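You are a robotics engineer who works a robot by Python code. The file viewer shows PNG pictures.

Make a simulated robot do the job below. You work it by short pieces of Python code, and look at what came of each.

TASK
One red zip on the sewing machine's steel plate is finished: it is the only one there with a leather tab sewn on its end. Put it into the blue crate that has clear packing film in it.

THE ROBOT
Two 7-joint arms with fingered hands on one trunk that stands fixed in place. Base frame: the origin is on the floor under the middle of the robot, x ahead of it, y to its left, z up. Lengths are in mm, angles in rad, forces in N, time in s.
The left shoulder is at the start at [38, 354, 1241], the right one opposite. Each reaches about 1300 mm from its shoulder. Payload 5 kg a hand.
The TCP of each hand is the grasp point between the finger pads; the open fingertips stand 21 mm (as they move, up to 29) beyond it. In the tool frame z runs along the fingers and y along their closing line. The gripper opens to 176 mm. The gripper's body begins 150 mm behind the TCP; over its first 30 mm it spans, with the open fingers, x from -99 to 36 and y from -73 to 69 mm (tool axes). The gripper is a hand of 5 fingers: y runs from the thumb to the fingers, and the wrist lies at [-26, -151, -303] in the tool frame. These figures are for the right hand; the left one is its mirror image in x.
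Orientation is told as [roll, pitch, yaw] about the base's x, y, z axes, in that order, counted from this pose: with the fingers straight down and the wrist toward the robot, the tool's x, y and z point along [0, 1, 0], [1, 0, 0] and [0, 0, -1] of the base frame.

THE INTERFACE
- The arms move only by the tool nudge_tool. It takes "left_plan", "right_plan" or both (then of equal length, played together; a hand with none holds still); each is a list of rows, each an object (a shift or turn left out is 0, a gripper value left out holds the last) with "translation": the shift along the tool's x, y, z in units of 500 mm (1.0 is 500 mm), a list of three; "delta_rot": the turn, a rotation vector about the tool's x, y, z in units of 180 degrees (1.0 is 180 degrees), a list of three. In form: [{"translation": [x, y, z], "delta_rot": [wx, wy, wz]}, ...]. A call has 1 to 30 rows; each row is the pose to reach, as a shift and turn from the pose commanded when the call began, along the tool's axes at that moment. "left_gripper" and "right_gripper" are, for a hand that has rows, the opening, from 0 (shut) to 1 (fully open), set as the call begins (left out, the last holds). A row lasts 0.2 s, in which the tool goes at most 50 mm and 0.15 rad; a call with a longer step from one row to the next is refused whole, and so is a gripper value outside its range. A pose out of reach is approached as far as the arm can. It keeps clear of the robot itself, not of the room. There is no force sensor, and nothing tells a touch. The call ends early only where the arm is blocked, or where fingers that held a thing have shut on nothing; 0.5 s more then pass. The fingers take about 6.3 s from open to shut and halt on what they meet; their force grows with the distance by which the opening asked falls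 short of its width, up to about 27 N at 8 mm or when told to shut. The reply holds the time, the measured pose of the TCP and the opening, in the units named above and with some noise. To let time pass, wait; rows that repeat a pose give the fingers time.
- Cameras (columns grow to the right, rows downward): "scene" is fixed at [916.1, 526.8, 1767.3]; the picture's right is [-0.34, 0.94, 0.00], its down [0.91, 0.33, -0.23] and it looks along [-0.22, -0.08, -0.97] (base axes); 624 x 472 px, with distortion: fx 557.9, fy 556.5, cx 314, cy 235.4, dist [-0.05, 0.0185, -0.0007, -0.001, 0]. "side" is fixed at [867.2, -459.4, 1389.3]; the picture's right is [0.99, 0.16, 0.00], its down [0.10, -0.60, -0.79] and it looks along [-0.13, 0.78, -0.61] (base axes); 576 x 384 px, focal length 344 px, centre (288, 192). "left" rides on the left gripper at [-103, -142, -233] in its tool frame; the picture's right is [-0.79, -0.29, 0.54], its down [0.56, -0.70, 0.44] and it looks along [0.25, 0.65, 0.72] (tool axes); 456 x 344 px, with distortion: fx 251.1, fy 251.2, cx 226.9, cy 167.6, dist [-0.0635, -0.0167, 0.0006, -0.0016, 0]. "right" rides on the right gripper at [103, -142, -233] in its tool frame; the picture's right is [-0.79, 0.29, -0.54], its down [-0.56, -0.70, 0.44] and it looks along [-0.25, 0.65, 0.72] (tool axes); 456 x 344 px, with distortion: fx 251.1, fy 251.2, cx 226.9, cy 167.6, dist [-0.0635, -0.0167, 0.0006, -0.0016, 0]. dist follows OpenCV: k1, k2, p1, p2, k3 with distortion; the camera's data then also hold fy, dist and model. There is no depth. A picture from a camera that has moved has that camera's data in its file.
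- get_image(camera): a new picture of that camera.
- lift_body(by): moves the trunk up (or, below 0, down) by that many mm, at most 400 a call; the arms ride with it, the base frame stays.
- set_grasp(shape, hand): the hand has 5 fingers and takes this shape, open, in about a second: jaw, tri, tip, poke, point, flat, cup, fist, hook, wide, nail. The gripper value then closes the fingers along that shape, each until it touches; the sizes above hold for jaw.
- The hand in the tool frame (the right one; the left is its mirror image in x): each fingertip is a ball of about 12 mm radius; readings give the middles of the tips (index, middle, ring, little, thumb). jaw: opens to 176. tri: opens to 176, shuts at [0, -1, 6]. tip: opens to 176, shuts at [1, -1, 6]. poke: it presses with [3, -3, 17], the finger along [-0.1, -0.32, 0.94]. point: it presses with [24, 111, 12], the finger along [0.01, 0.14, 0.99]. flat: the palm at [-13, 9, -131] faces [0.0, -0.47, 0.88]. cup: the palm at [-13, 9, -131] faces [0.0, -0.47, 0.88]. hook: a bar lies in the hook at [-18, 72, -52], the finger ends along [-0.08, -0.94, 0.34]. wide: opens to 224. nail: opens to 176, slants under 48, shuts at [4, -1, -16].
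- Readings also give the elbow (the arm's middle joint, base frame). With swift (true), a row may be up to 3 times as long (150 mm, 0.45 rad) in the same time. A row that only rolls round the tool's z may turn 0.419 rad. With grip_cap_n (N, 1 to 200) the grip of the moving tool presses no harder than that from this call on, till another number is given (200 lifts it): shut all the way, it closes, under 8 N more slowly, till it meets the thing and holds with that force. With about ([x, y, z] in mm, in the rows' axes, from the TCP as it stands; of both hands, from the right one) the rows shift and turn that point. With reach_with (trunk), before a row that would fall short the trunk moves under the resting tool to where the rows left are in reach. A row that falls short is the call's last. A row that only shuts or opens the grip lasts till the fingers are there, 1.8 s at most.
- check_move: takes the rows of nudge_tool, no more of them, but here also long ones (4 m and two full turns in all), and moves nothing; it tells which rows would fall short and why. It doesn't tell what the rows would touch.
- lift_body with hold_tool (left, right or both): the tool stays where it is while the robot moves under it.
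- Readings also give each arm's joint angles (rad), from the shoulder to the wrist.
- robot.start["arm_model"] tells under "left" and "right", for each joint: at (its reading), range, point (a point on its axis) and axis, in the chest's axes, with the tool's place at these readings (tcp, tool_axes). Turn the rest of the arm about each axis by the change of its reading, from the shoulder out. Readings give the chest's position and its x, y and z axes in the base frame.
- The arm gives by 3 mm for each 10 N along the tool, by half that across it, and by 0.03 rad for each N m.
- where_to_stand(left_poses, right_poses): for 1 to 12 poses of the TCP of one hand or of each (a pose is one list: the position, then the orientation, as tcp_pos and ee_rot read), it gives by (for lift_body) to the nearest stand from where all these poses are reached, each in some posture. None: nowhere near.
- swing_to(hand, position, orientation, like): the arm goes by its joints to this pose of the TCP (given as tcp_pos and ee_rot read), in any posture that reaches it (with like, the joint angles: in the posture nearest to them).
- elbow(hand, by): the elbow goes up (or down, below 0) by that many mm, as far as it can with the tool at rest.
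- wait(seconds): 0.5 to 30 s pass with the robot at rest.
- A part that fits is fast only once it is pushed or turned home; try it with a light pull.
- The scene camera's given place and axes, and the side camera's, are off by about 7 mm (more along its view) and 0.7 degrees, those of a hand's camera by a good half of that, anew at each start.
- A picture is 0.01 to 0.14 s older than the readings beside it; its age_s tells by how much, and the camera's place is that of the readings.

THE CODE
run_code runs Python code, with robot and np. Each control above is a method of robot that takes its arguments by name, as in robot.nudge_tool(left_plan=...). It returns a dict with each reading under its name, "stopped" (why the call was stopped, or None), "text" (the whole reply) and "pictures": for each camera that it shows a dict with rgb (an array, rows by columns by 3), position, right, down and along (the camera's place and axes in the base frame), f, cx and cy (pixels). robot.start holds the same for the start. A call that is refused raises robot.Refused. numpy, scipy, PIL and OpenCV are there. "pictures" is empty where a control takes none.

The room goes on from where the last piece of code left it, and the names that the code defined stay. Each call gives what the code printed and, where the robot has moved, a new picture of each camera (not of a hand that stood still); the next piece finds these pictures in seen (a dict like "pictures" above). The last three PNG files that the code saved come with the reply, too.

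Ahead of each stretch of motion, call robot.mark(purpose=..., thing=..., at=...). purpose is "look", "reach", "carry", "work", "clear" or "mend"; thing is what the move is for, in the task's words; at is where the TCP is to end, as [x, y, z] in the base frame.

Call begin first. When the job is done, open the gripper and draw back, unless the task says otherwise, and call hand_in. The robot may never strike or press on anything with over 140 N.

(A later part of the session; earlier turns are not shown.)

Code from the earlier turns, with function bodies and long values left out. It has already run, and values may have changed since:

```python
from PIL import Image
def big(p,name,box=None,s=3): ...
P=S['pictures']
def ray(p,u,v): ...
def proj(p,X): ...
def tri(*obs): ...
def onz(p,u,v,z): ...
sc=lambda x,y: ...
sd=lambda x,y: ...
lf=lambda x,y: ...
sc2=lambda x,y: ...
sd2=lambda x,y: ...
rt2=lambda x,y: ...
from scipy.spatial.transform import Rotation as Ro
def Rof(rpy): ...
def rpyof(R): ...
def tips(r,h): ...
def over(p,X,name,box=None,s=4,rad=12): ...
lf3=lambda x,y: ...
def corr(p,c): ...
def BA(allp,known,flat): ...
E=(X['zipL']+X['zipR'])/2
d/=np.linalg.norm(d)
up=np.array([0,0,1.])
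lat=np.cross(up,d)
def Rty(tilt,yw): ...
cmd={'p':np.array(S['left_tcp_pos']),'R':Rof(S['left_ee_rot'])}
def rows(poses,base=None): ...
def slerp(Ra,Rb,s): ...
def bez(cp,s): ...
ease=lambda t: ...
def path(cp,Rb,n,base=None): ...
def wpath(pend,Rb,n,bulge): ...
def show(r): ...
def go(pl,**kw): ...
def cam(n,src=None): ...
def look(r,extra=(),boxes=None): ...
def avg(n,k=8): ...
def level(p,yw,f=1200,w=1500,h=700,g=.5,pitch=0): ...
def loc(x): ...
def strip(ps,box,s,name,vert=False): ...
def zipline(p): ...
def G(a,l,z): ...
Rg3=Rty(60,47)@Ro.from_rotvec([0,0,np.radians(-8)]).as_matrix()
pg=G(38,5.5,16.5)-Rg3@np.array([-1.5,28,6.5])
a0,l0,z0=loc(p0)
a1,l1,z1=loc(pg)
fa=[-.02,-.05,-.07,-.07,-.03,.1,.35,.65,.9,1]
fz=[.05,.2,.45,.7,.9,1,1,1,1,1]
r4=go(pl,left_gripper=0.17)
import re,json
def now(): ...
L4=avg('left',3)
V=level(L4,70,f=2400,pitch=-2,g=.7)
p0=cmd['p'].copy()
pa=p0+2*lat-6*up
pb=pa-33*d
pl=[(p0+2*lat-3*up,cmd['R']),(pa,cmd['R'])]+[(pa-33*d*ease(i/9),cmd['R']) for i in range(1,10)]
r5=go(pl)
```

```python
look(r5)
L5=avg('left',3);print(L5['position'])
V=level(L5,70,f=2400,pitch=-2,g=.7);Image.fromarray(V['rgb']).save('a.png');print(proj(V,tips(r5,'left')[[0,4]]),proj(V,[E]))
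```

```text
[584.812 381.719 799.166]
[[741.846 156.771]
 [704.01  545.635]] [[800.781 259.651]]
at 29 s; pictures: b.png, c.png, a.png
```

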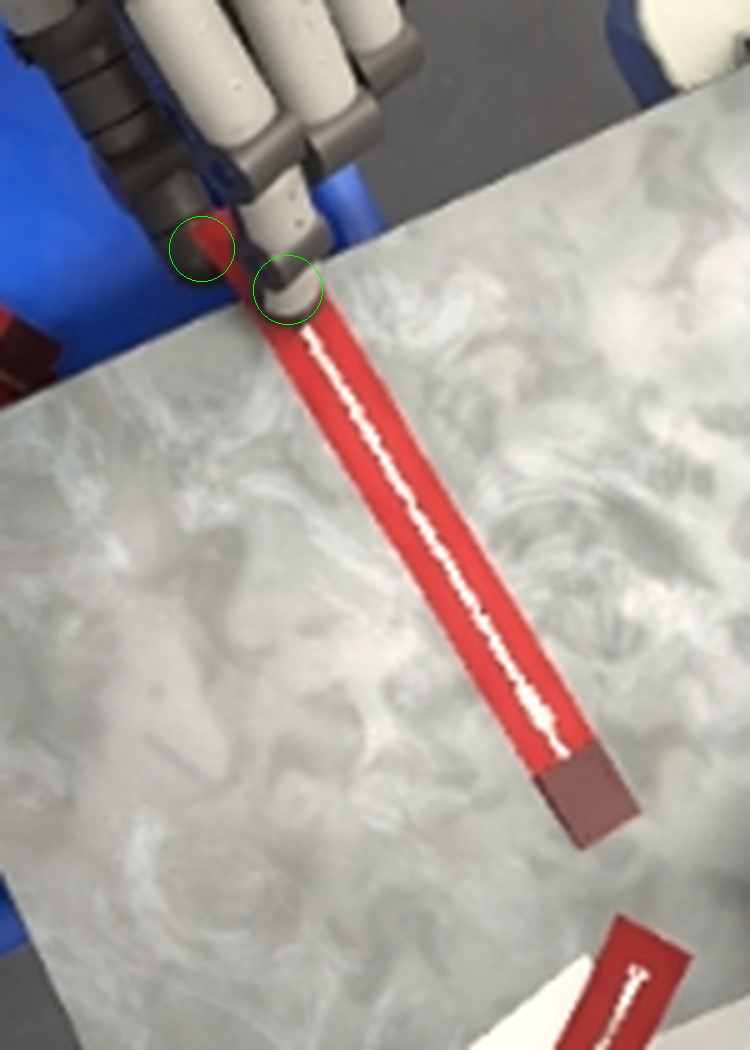

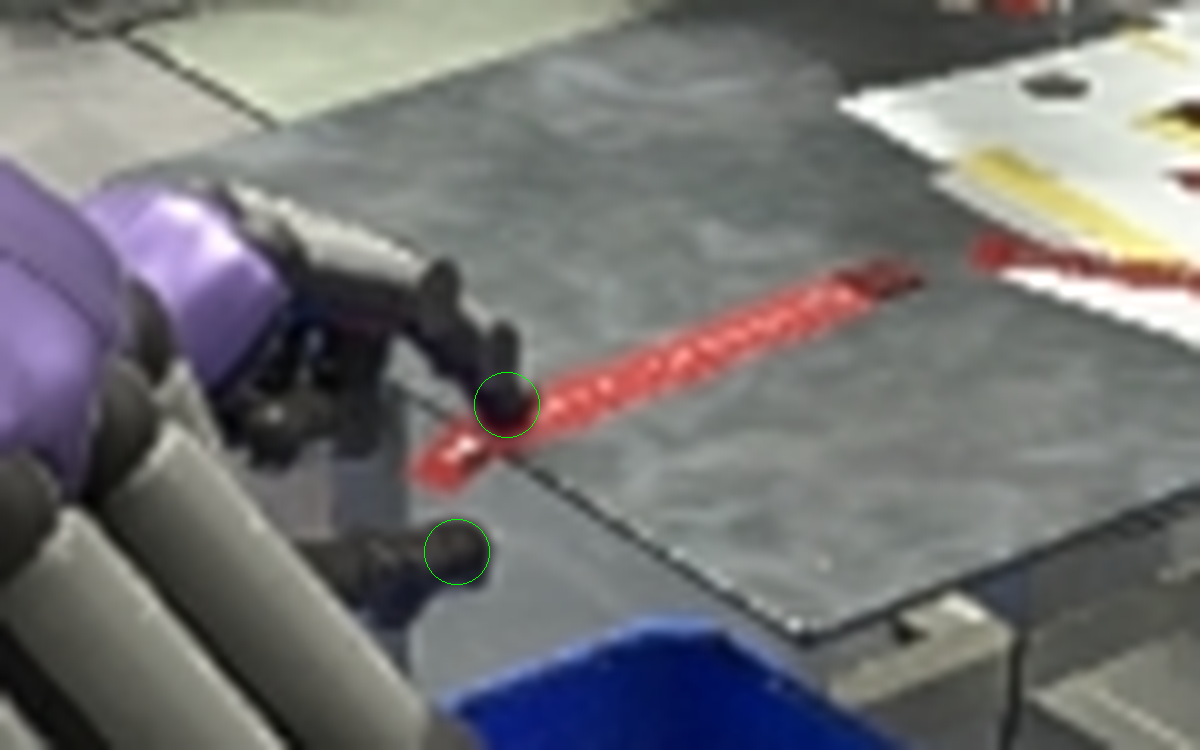

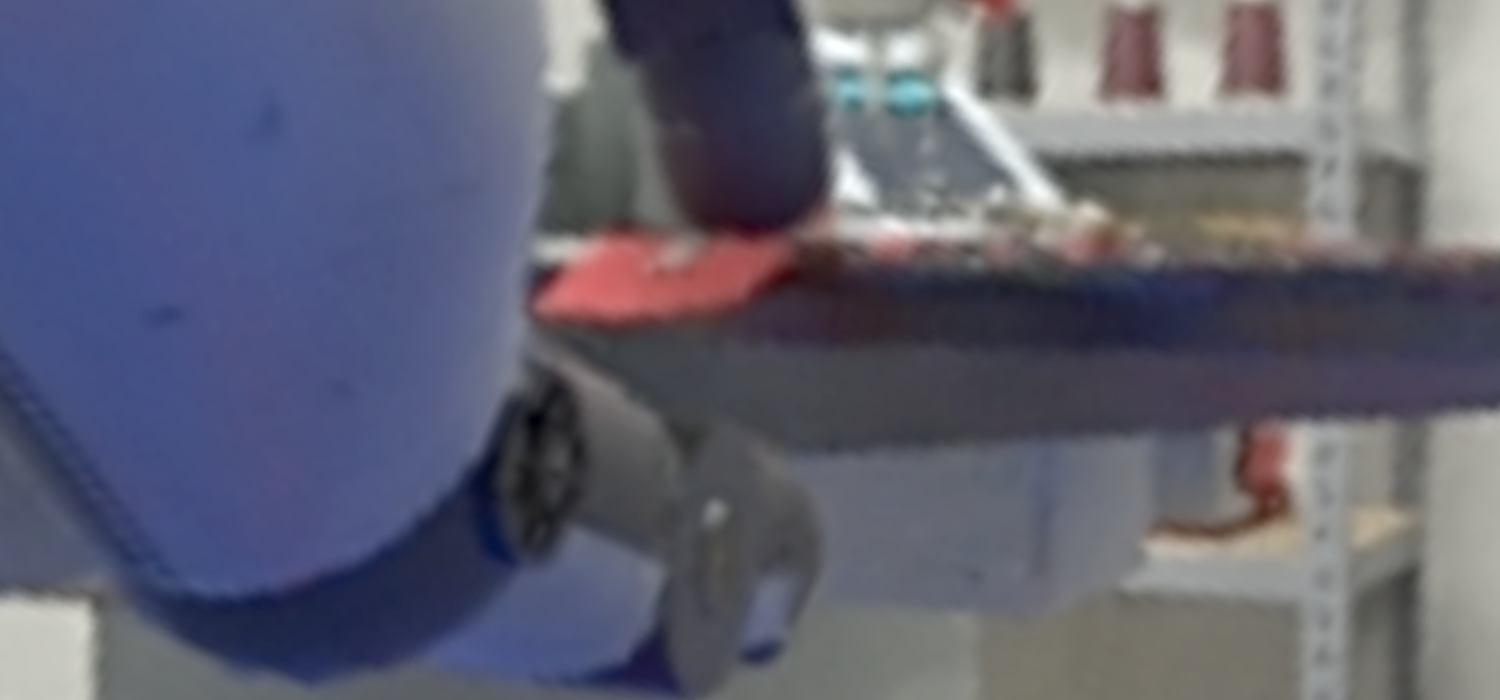

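```python
print(zipline(cam('scene'))[:5])
p0=cmd['p'].copy();pg=G(-11,10.5,1.5)-cmd['R']@np.array([-1,-1,6]);print(loc(p0),loc(pg))
robot.mark(purpose='reach',thing='finished red zip: pinch its overhanging end',at=pg.round().tolist())
pl=path([p0+11*up,pg],cmd['R'],4)
r6=go(pl)
r7=go([(cmd['p'],cmd['R'])],left_gripper=0.0,grip_cap_n=15)
print(loc(tips(r7,'left')))
```

```text
[[17.5 16.4 22.7 25.7]
 [23.5 -2.1 38.2 24.1]
 [39.  -3.5 54.5 24.3]
 [55.2 -3.2 70.7 24.4]
 [71.3 -3.1 86.8 24.5]]
[-14.7   6.  -10.4] [-15.7  11.8   5.2]
stopped None t 30.8
left_tcp_pos [676.9, 663.3, 806.2]
left_ee_rot [-0.232, -1.029, 1.089]
left_grip_width 29.7
left_fingertips [[-0.8, 25.3, 6.9], [14.7, -6.5, -82.4], [44.0, -12.4, -97.0], [63.6, -14.1, -108.0], [0.0, -28.4, 5.0]]
left_joint angles [-0.131, 0.251, -0.037, 2.03, -1.332, -1.037, 1.503]
left_elbow [-22.7, 476.3, 760.4]
right_tcp_pos [660.2, 62.1, 982.6]
chest position [34.6, -0.1, 1241.7]
tips [[687.6, 678.7, 824.5], [615.4, 617.4, 840.2], [582.8, 623.8, 839.0], [560.8, 628.3, 840.8], [673.1, 653.5, 779.4]]
cmd [676.5 663.2 805.2] [-0.237 -1.031  1.094]
stopped None t 32.9
left_tcp_pos [675.5, 663.7, 808.9]
left_ee_rot [-0.24, -1.037, 1.099]
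left_grip_width 0.0
left_fingertips [[-2.3, 9.5, 7.1], [15.0, -6.7, -95.5], [42.7, -11.4, -107.1], [63.8, -11.9, -118.3], [-0.2, -16.0, 5.3]]
left_joint angles [-0.131, 0.253, -0.037, 2.028, -1.339, -1.037, 1.51]
left_elbow [-21.2, 480.9, 757.0]
right_tcp_pos [660.0, 62.0, 982.5]
chest position [34.3, -0.3, 1241.7]
tips [[683.7, 671.1, 813.8], [605.9, 609.2, 848.5], [576.5, 617.0, 846.9], [553.5, 622.8, 849.4], [675.1, 659.7, 792.5]]
cmd [676.5 663.2 805.2] [-0.237 -1.031  1.094]
[[  -5.    11.5   13.8]
 [-102.6   30.7   48.5]
 [-115.7   58.    46.9]
 [-126.2   79.3   49.4]
 [ -19.3   10.7   -7.5]]
at 33 s; pictures: scene, left, side
```

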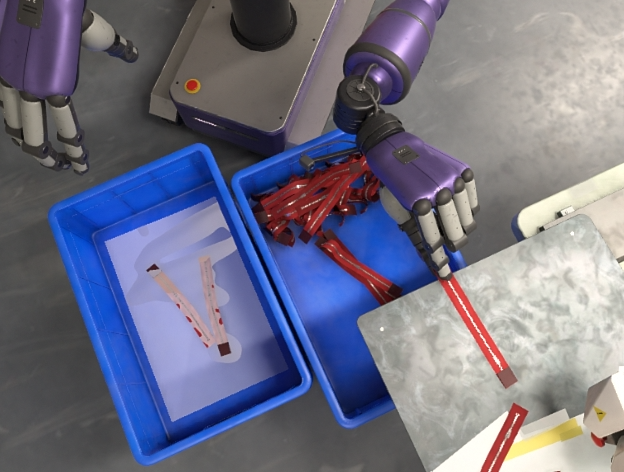

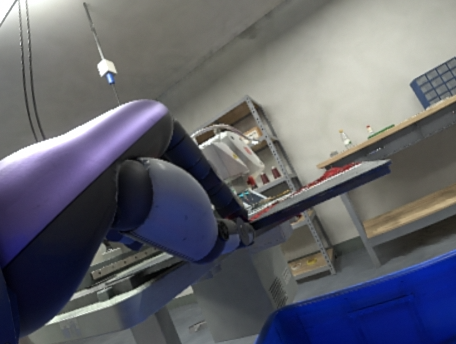

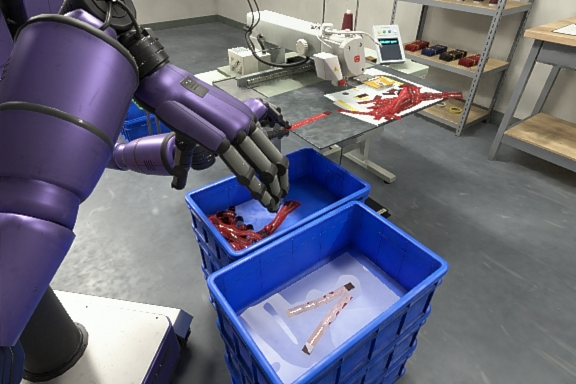

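```python
print(loc(now()))
look(r7)
L7=avg('left',3);print(L7['position'])
V=level(L7,70,f=2400,pitch=-2,g=.7);Image.fromarray(V['rgb']).save('a.png');print(proj(V,tips(r7,'left')[[0,4]]),proj(V,[E]))
```

```text
[[  -3.6    9.7   10. ]
 [-101.3   30.3   45. ]
 [-114.6   58.3   45. ]
 [-125.1   78.3   47. ]
 [ -18.5   10.2  -11. ]]
[580.007 385.447 817.073]
[[747.779 291.683]
 [713.285 468.782]] [[846.545 400.614]]
at 33 s; pictures: scene, side, b.png, c.png, a.png
```

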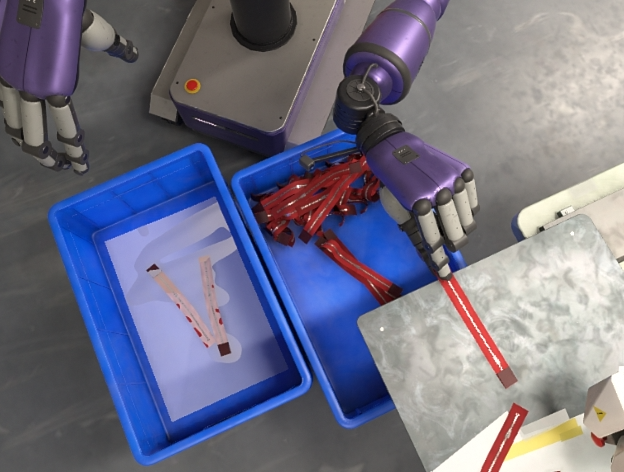

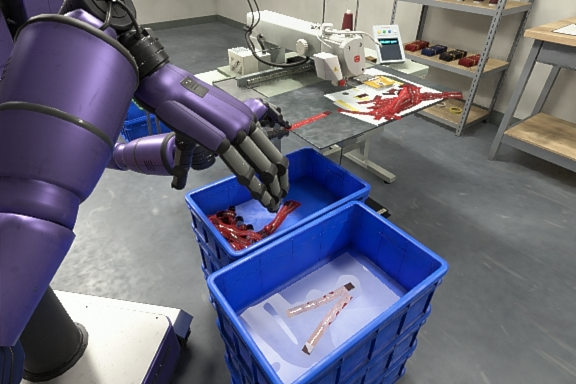

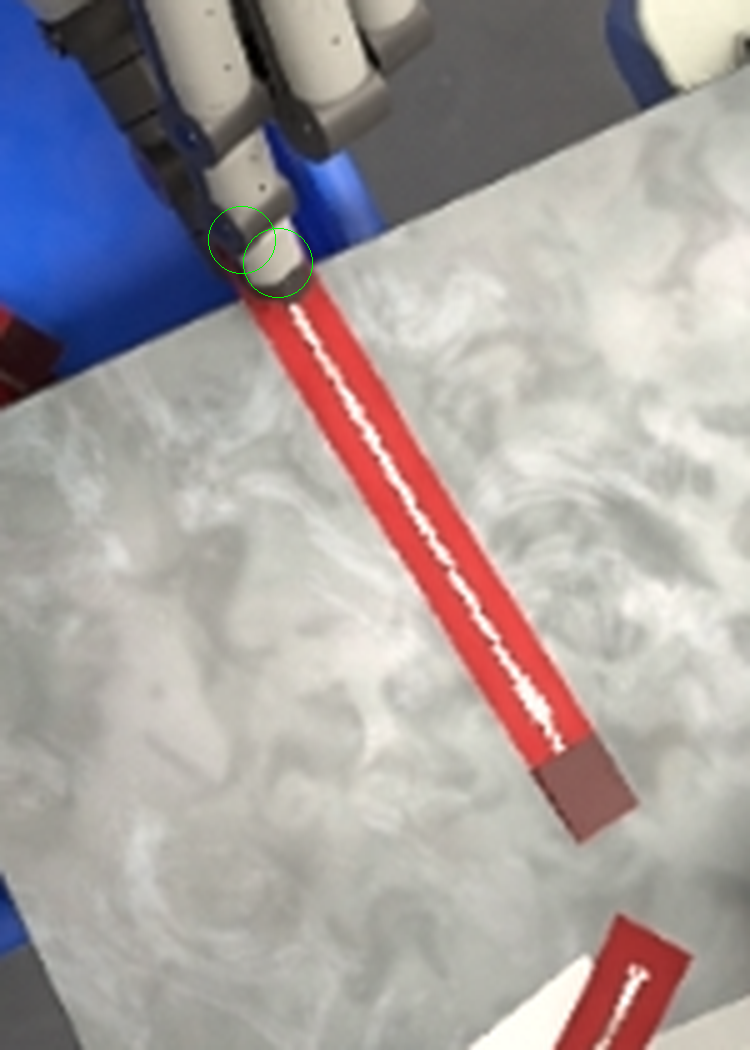

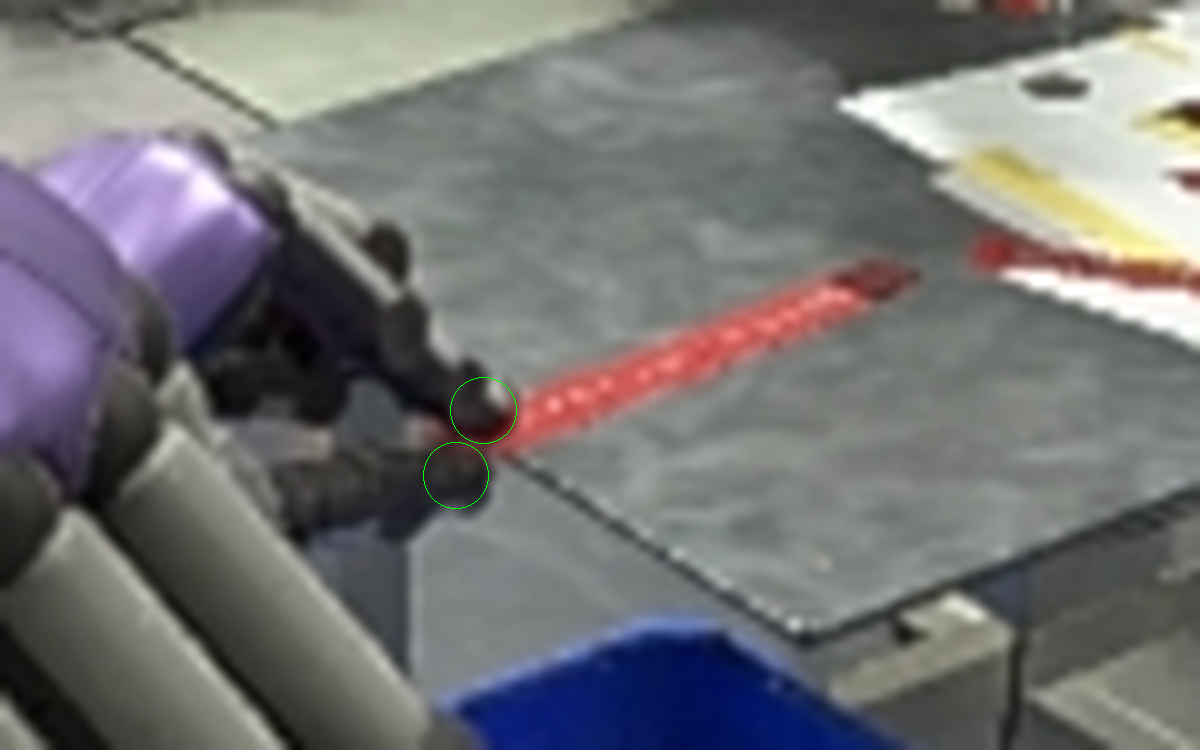

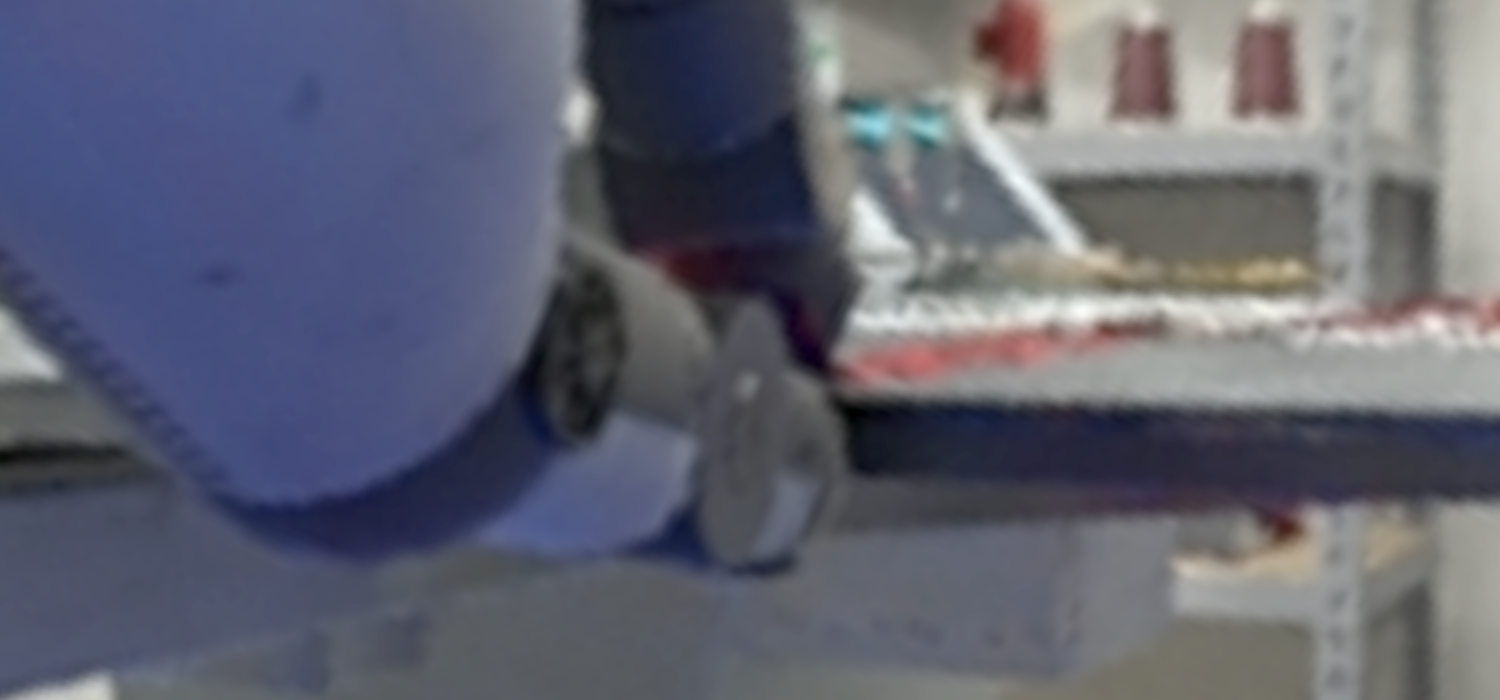

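```python
from scipy.interpolate import CubicSpline,PchipInterpolator
from scipy.spatial.transform import RotationSpline
cu=np.array([.7071,.7071,0]);cv=np.array([-.7071,.7071,0]);cc=np.array([880,182,0.])
def K(u,v,z): return cc+u*cu+v*cv+z*up
def spl(way,n,ts=None):
    ps=np.array([w[0] for w in way]);t=np.r_[0,np.cumsum(np.linalg.norm(np.diff(ps,axis=0),axis=1))] if ts is None else np.array(ts,float);t/=t[-1]
    cs=CubicSpline(t,ps,bc_type='natural');rs=RotationSpline(t,Ro.from_matrix([w[1] for w in way]))
    v=np.minimum(1,np.minimum(np.arange(n)+.6,n-np.arange(n)-.4)/4.5);s=np.cumsum(v)/v.sum()
    return [(cs(x),rs(min(x,1)).as_matrix()) for x in s]
top=(np.array([765,680,1050.]),Rty(38,32))
lift=spl([(cmd['p'],cmd['R']),(G(-8,6,120),slerp(cmd['R'],top[1],.45)),top],16)
carry=spl([top,(np.array([880,540,1030.]),Rty(34,14)),(np.array([985,370,880.]),Rty(28,6)),(K(165,-25,700),Rty(22,16))],22)
lay=spl([carry[-1],(K(120,-22,600),Rty(18,25)),(K(40,-14,505),Rty(15,33)),(K(-40,-8,460),Rty(14,38))],14)
HS=[((0,0,0),20),((0,45,-60),30),((30,45,-120),45),((70,20,-120),35),((0,-50,-130),35),((20,-40,-180),60),((26,-110,-250),55),((26,-151,-303),65),((-103,-142,-233),35)]
Rr=Rof(r7['right_ee_rot']);pr=np.array(r7['right_tcp_pos'])
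RS=[(pr+Rr@(np.array(c)*[-1,1,1]),q) for c,q in HS[2:]]+[(t,14) for t in tips(r7,'right')]+[(pr+Rr@np.array([22,85,-60]),16),(pr+Rr@np.array([0,-90,-70]),20)]
def clear(pl):
    a=min(np.linalg.norm(p+R@np.array(c)-x)-q-q2 for p,R in pl for c,q in HS for x,q2 in RS)
    b=1e9
    for p,R in pl:
        for c,q in HS:
            x=p+R@np.array(c);h=max(0,min(272-abs((x-cc)@cu),165-abs((x-cc)@cv)));b=min(b,np.hypot(h,max(0,x[2]-622))-q)
    return round(a),round(b)
print(clear(lift),clear(carry),clear(lay))
ck=robot.check_move(left_plan=rows((lift+carry+lay)[1::2]))['text'];print(ck)
if ck.startswith('every'):
    robot.mark(purpose='carry',thing='finished red zip to the blue crate with the packing film',at=lay[-1][0].round().tolist())
    r8=go(lift)
```

```text
(238, 142) (67, 112) (83, 5)
every row is in reach
left fingertips at the last pose, as now bent (base frame): [[868.0, 153.0, 455.0], [825.0, 142.0, 551.0], [803.0, 160.0, 562.0], [787.0, 174.0, 572.0], [847.0, 140.0, 451.0]]
stopped None t 36.5
left_tcp_pos [766.0, 680.6, 1051.9]
left_ee_rot [0.004, -0.657, 0.552]
left_grip_width 0.0
left_fingertips [[-3.1, 8.3, 6.7], [14.8, -4.3, -104.0], [44.1, -8.1, -114.9], [65.3, -10.7, -123.4], [-0.2, -16.0, 5.3]]
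left_joint angles [0.34, 0.668, 0.129, 2.258, -0.019, -1.436, 0.627]
left_elbow [178.3, 669.2, 879.1]
right_tcp_pos [660.2, 62.2, 982.5]
chest position [36.5, -0.4, 1242.4]
tips [[776.7, 683.6, 1051.7], [701.4, 657.7, 1131.7], [677.8, 677.5, 1138.1], [660.5, 691.7, 1143.3], [758.1, 675.5, 1037.9]]
cmd [ 765.  680. 1050.] [ 0.    -0.663  0.559]
at 37 s; pictures: scene, left, side
```

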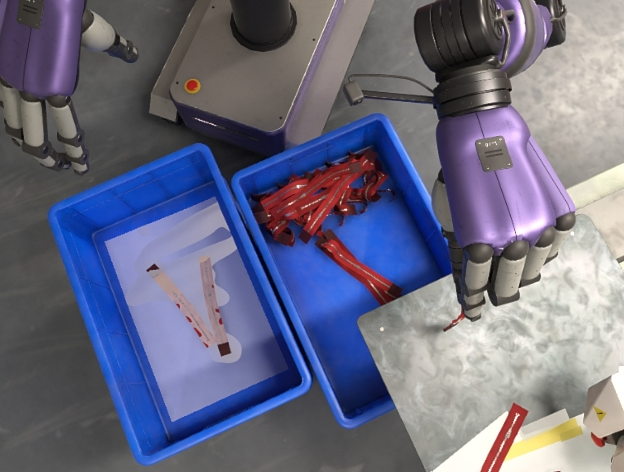

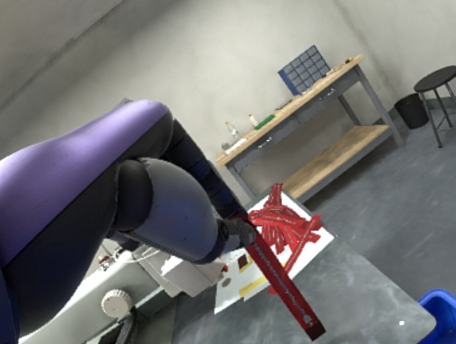

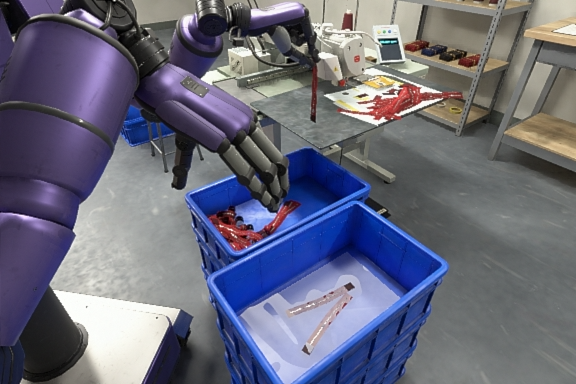

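```python
carry=spl([top,(np.array([880,540,1035.]),Rty(34,14)),(np.array([990,375,885.]),Rty(28,6)),(K(180,-25,700),Rty(22,16))],22)
lay=spl([carry[-1],(K(140,-22,600),Rty(16,25)),(K(62,-16,505),Rty(10,33)),(K(-15,-12,460),Rty(7,38))],14)
print(clear(carry),clear(lay))
for p,R in carry: print(p.round(),round((p-cc)@cu),round((p-cc)@cv))
ck=robot.check_move(left_plan=rows((carry+lay)[1::2]))['text'];print(ck)
if ck.startswith('every') and clear(carry)[0]>40:
    r9=go(carry)
```

```text
(77, 101) (93, 53)
[ 768.  676. 1050.] 270 429
[ 777.  666. 1050.] 269 416
[ 790.  650. 1051.] 268 395
[ 809.  628. 1050.] 265 366
[ 832.  600. 1049.] 262 330
[ 854.  573. 1044.] 258 294
[ 876.  545. 1037.] 254 260
[ 896.  518. 1025.] 249 226
[ 915.  492. 1010.] 244 194
[933. 467. 991.] 239 163
[950. 442. 969.] 233 135
[965. 419. 944.] 227 108
[978. 397. 918.] 221 83
[989. 377. 889.] 215 61
[998. 360. 859.] 209 42
[1005.  344.  827.] 203 26
[1012.  329.  795.] 197 11
[1017.  315.  762.] 191 -2
[1020.  305.  736.] 186 -12
[1023.  298.  716.] 183 -19
[1024.  293.  704.] 181 -23
[1025.  292.  700.] 180 -25
every row is in reach
left fingertips at the last pose, as now bent (base frame): [[887.0, 167.0, 455.0], [856.0, 165.0, 562.0], [834.0, 185.0, 574.0], [819.0, 200.0, 581.0], [867.0, 154.0, 453.0]]
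stopped None t 44.6
left_tcp_pos [1024.3, 292.5, 701.5]
left_ee_rot [0.004, -0.385, 0.277]
left_grip_width 0.0
left_fingertips [[-3.6, 7.1, 6.9], [14.8, -4.3, -104.0], [44.1, -8.1, -114.9], [65.3, -10.7, -123.4], [-0.2, -16.0, 5.3]]
left_joint angles [0.686, 0.215, -0.539, 1.368, -0.276, -1.058, 0.874]
left_elbow [350.4, 440.9, 855.5]
right_tcp_pos [660.3, 62.1, 982.3]
chest position [36.9, -0.5, 1242.0]
tips [[1034.1, 291.6, 697.8], [978.9, 294.6, 796.3], [963.6, 320.6, 805.1], [952.4, 339.4, 812.1], [1012.0, 288.8, 690.6]]
cmd [1025.   291.6  700. ] [-0.    -0.384  0.279]
at 45 s; pictures: scene, left, side
```

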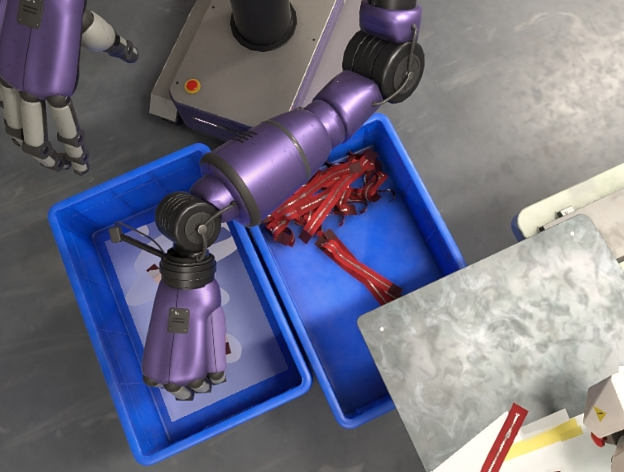

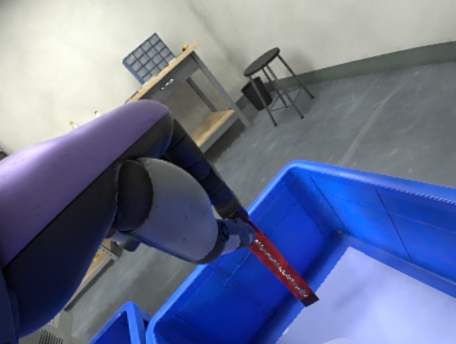

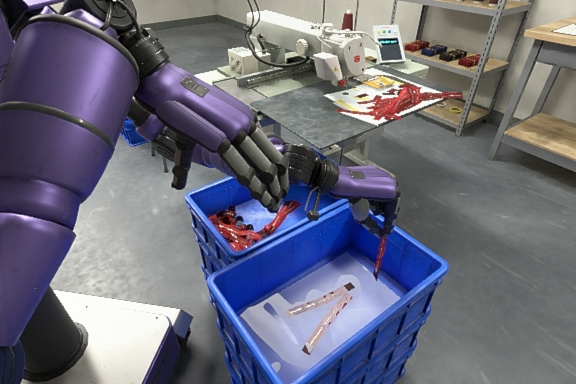

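```python
lay=spl([(cmd['p'],cmd['R']),(K(142,-42,600),Rty(16,28)),(K(64,-55,505),Rty(10,36)),(K(-12,-65,458),Rty(6,40))],15)
print(clear(lay))
ck=robot.check_move(left_plan=rows(lay))['text'];print(ck)
if ck.startswith('every') and min(clear(lay))>15:
    r10=go(lay)
```

```text
(82, 19)
every row is in reach
left fingertips at the last pose, as now bent (base frame): [[926.0, 131.0, 452.0], [897.0, 130.0, 561.0], [874.0, 149.0, 572.0], [859.0, 163.0, 580.0], [906.0, 119.0, 451.0]]
stopped None t 48.5
left_tcp_pos [918.5, 126.2, 459.8]
left_ee_rot [0.002, -0.104, 0.696]
left_grip_width 0.0
left_fingertips [[-3.6, 7.1, 6.9], [14.8, -4.3, -104.0], [44.1, -8.1, -114.9], [65.3, -10.7, -123.4], [-0.2, -16.0, 5.3]]
left_joint angles [0.883, -0.042, -1.126, 0.735, -0.063, -1.26, 1.674]
left_elbow [407.6, 298.7, 914.8]
right_tcp_pos [660.1, 62.0, 982.5]
chest position [36.6, -0.7, 1242.8]
tips [[926.8, 128.4, 453.7], [897.6, 127.7, 562.8], [875.0, 147.0, 573.3], [858.8, 161.1, 581.6], [906.8, 116.2, 452.9]]
cmd [917.5 127.6 458. ] [ 0.    -0.105  0.698]
at 49 s; pictures: scene, left, side
```

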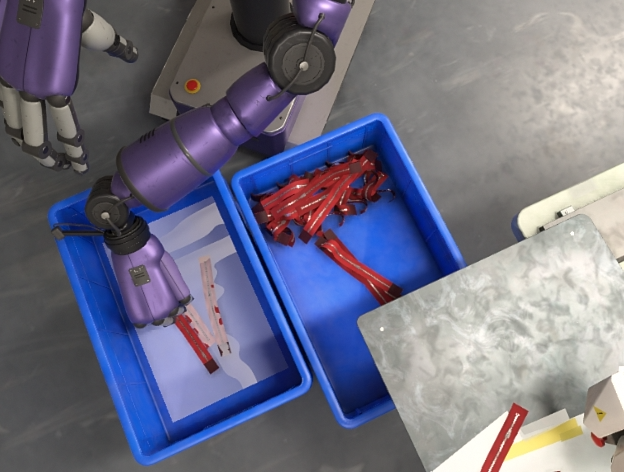

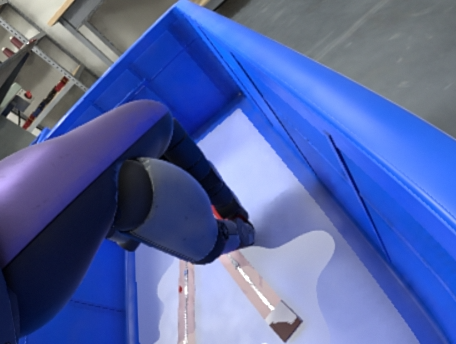

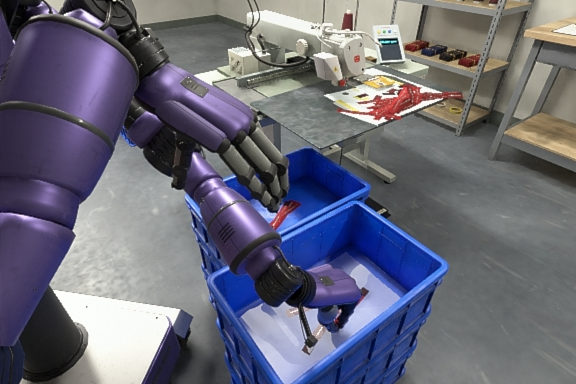

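```python
out=spl([(cmd['p'],cmd['R']),(K(0,-55,560),Rty(9,35)),(K(50,0,690),Rty(16,18)),(K(110,110,780),Rty(22,5))],15)
print(clear(out),out[-1][0])
ck=robot.check_move(left_plan=rows(out))['text'];print(ck)
robot.mark(purpose='clear',thing='finished red zip in the blue crate with the packing film',at=out[-1][0].round().tolist())
r11=go([(cmd['p'],cmd['R'])],left_gripper=0.3)
if ck.startswith('every') and min(clear(out))>15 and r11['left_grip_width']>30:
    r12=go(out,left_gripper=0.7)
```

```text
(16, 24) [880.    337.562 780.   ]
every row is in reach
left fingertips at the last pose, as now bent (base frame): [[890.0, 336.0, 777.0], [837.0, 350.0, 875.0], [826.0, 378.0, 884.0], [819.0, 398.0, 891.0], [868.0, 337.0, 769.0]]
stopped None t 50.1
left_tcp_pos [918.3, 126.3, 459.3]
left_ee_rot [0.002, -0.103, 0.696]
left_grip_width 52.7
left_fingertips [[-0.2, 38.9, 6.9], [14.4, -7.5, -82.6], [44.1, -12.1, -97.2], [64.2, -13.9, -109.8], [0.1, -41.2, 3.9]]
left_joint angles [0.883, -0.042, -1.126, 0.735, -0.063, -1.26, 1.672]
left_elbow [407.6, 298.7, 914.8]
right_tcp_pos [660.2, 62.1, 982.5]
chest position [36.7, -0.6, 1242.8]
tips [[948.7, 151.4, 456.4], [896.9, 127.0, 540.7], [873.2, 145.9, 554.8], [858.0, 159.3, 567.2], [887.1, 100.4, 451.2]]
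cmd [917.5 127.6 458. ] [ 0.    -0.105  0.698]
stopped None t 53.6
left_tcp_pos [880.6, 337.3, 779.1]
left_ee_rot [-0.001, -0.384, 0.09]
left_grip_width 125.1
left_fingertips [[0.1, 74.4, 6.6], [14.4, -7.5, -82.6], [44.1, -12.1, -97.2], [64.2, -15.0, -107.2], [0.1, -76.0, 5.8]]
left_joint angles [0.916, 0.831, -1.124, 1.904, 0.129, -1.14, 1.257]
left_elbow [320.9, 699.3, 1014.6]
right_tcp_pos [660.3, 62.1, 982.4]
chest position [36.7, -0.4, 1242.3]
tips [[951.8, 343.8, 800.9], [841.6, 348.3, 852.9], [829.2, 377.0, 864.6], [821.0, 396.5, 872.8], [812.6, 331.3, 745.3]]
cmd [880.  337.6 780. ] [ 0.    -0.384  0.087]
at 54 s; pictures: scene, left, side
```

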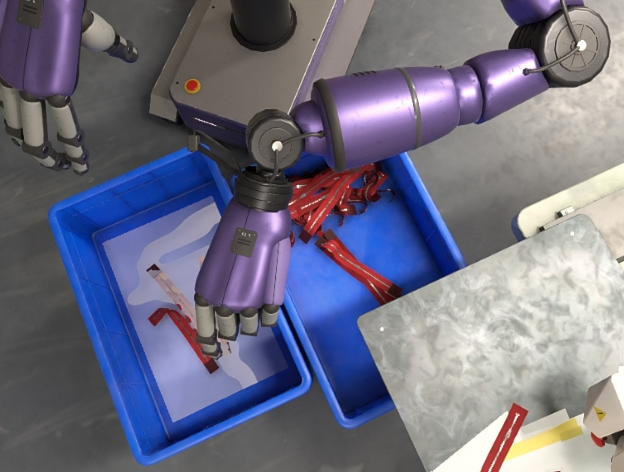

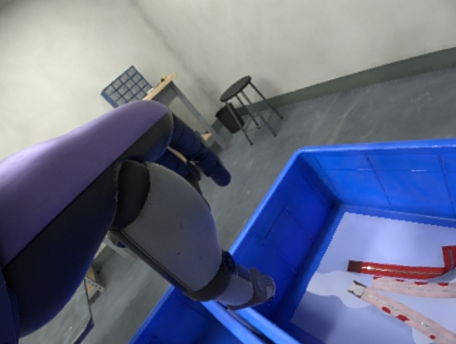

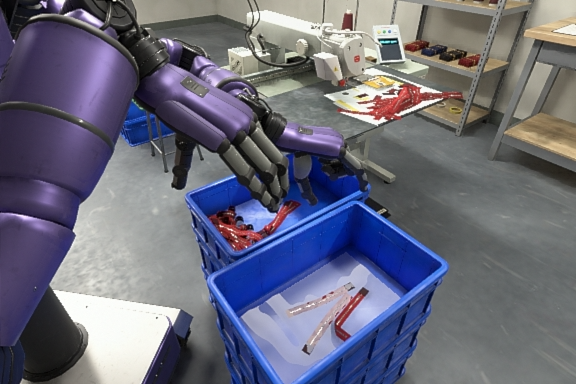

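```python
import time;time.sleep(2)
Sf=avg('scene',3);Df=avg('side',3);Rf=avg('right',3)
strip([P['scene'],Sf],(30,100,624,472),2,'a.png',True)
strip([P['side'],Df],(200,60,480,384),3,'b.png')
strip([P['right'],Rf],(40,70,240,320),4,'c.png')
for p,uv in ((cam('scene',P),(517,405)),(Sf,(513.5,402.5))): print(onz(p,*uv,803))
```

```text
[855.9 856.5 803. ]
[854.  849.7 803. ]
at 54 s; pictures: a.png, b.png, c.png
```

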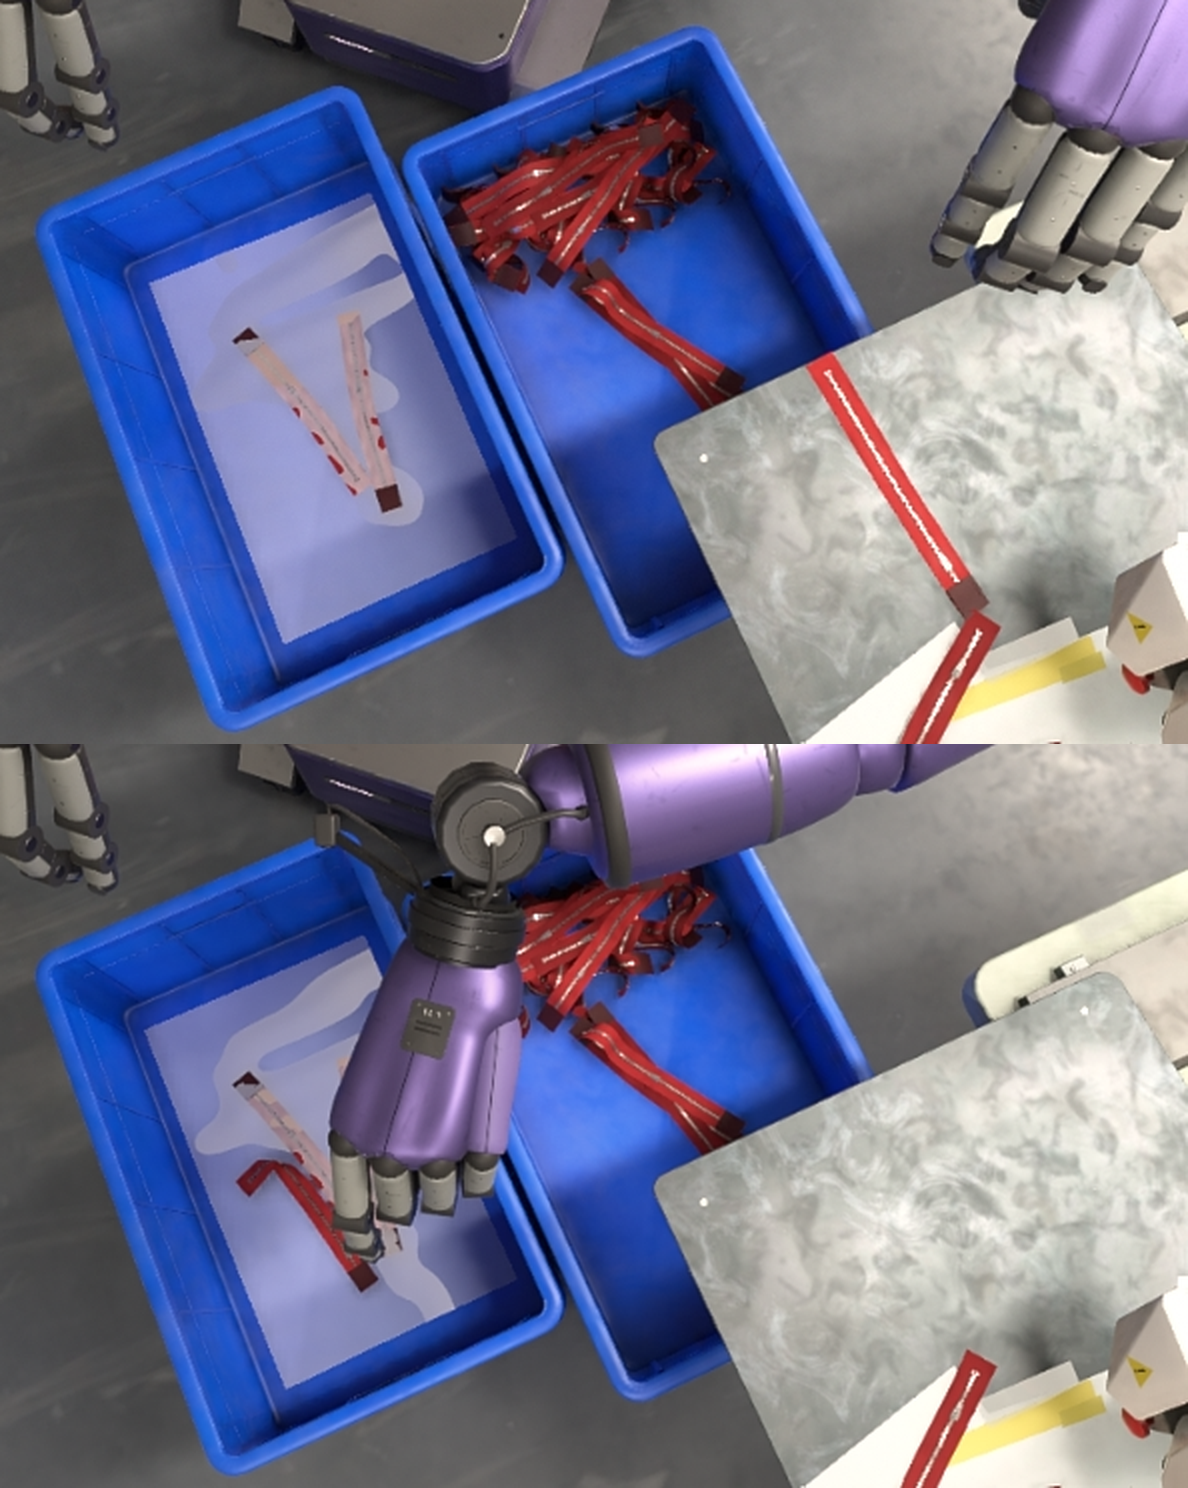

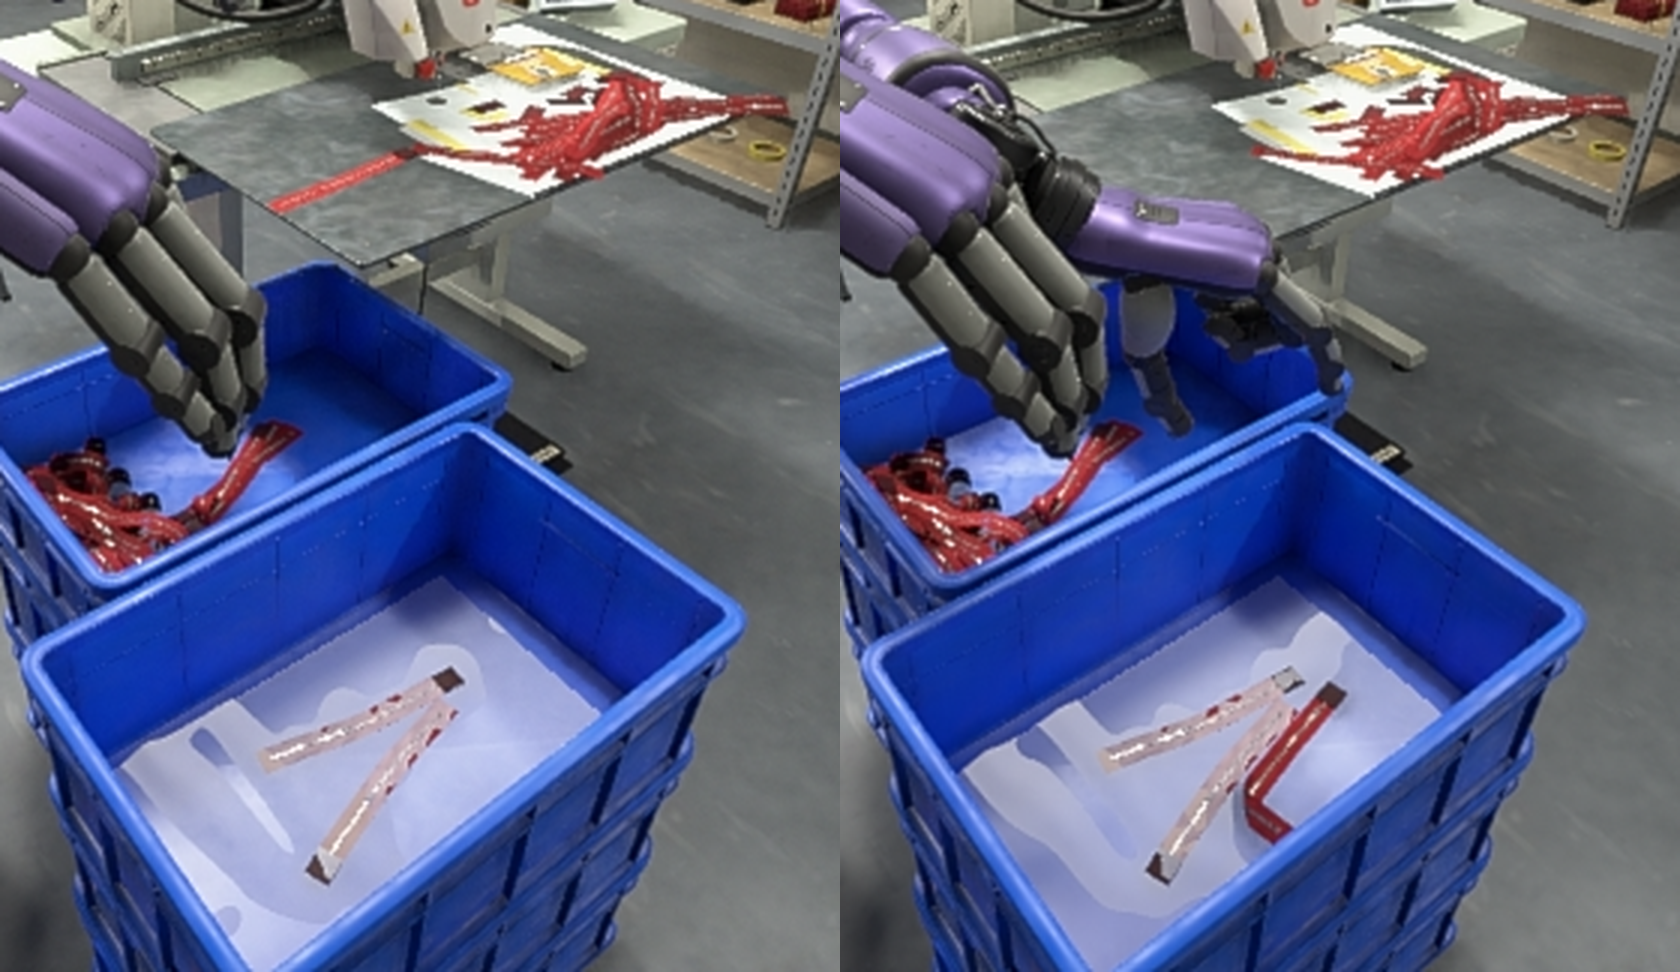

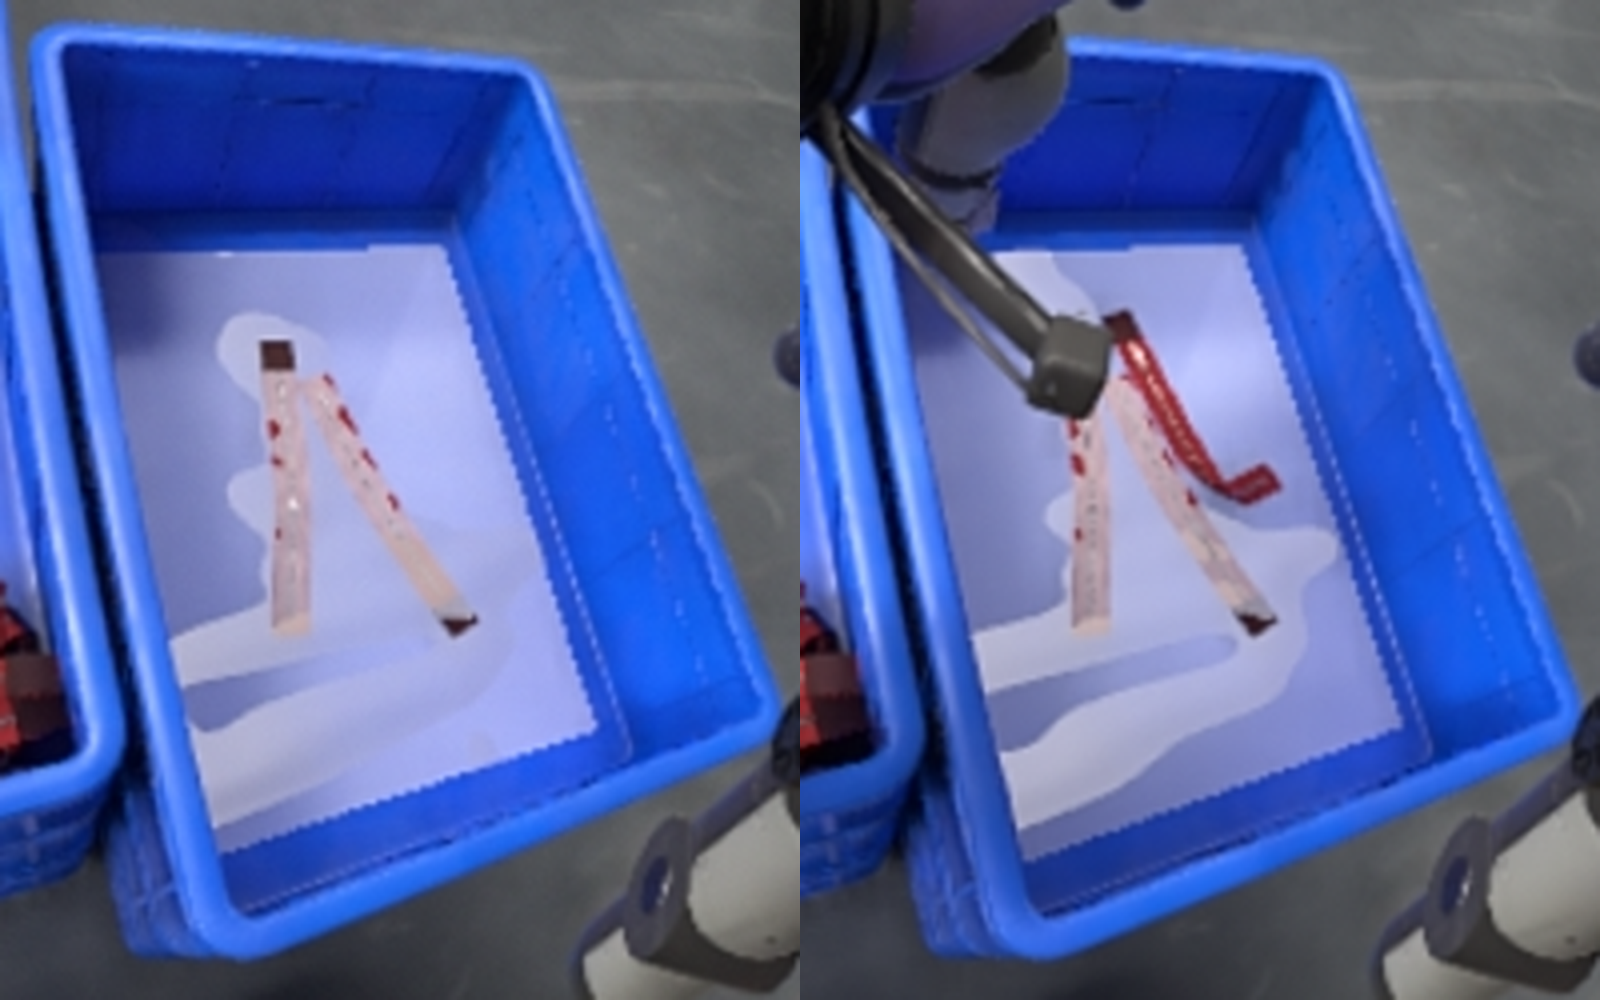

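Request:
hand_in()

```text
Handed in.
```

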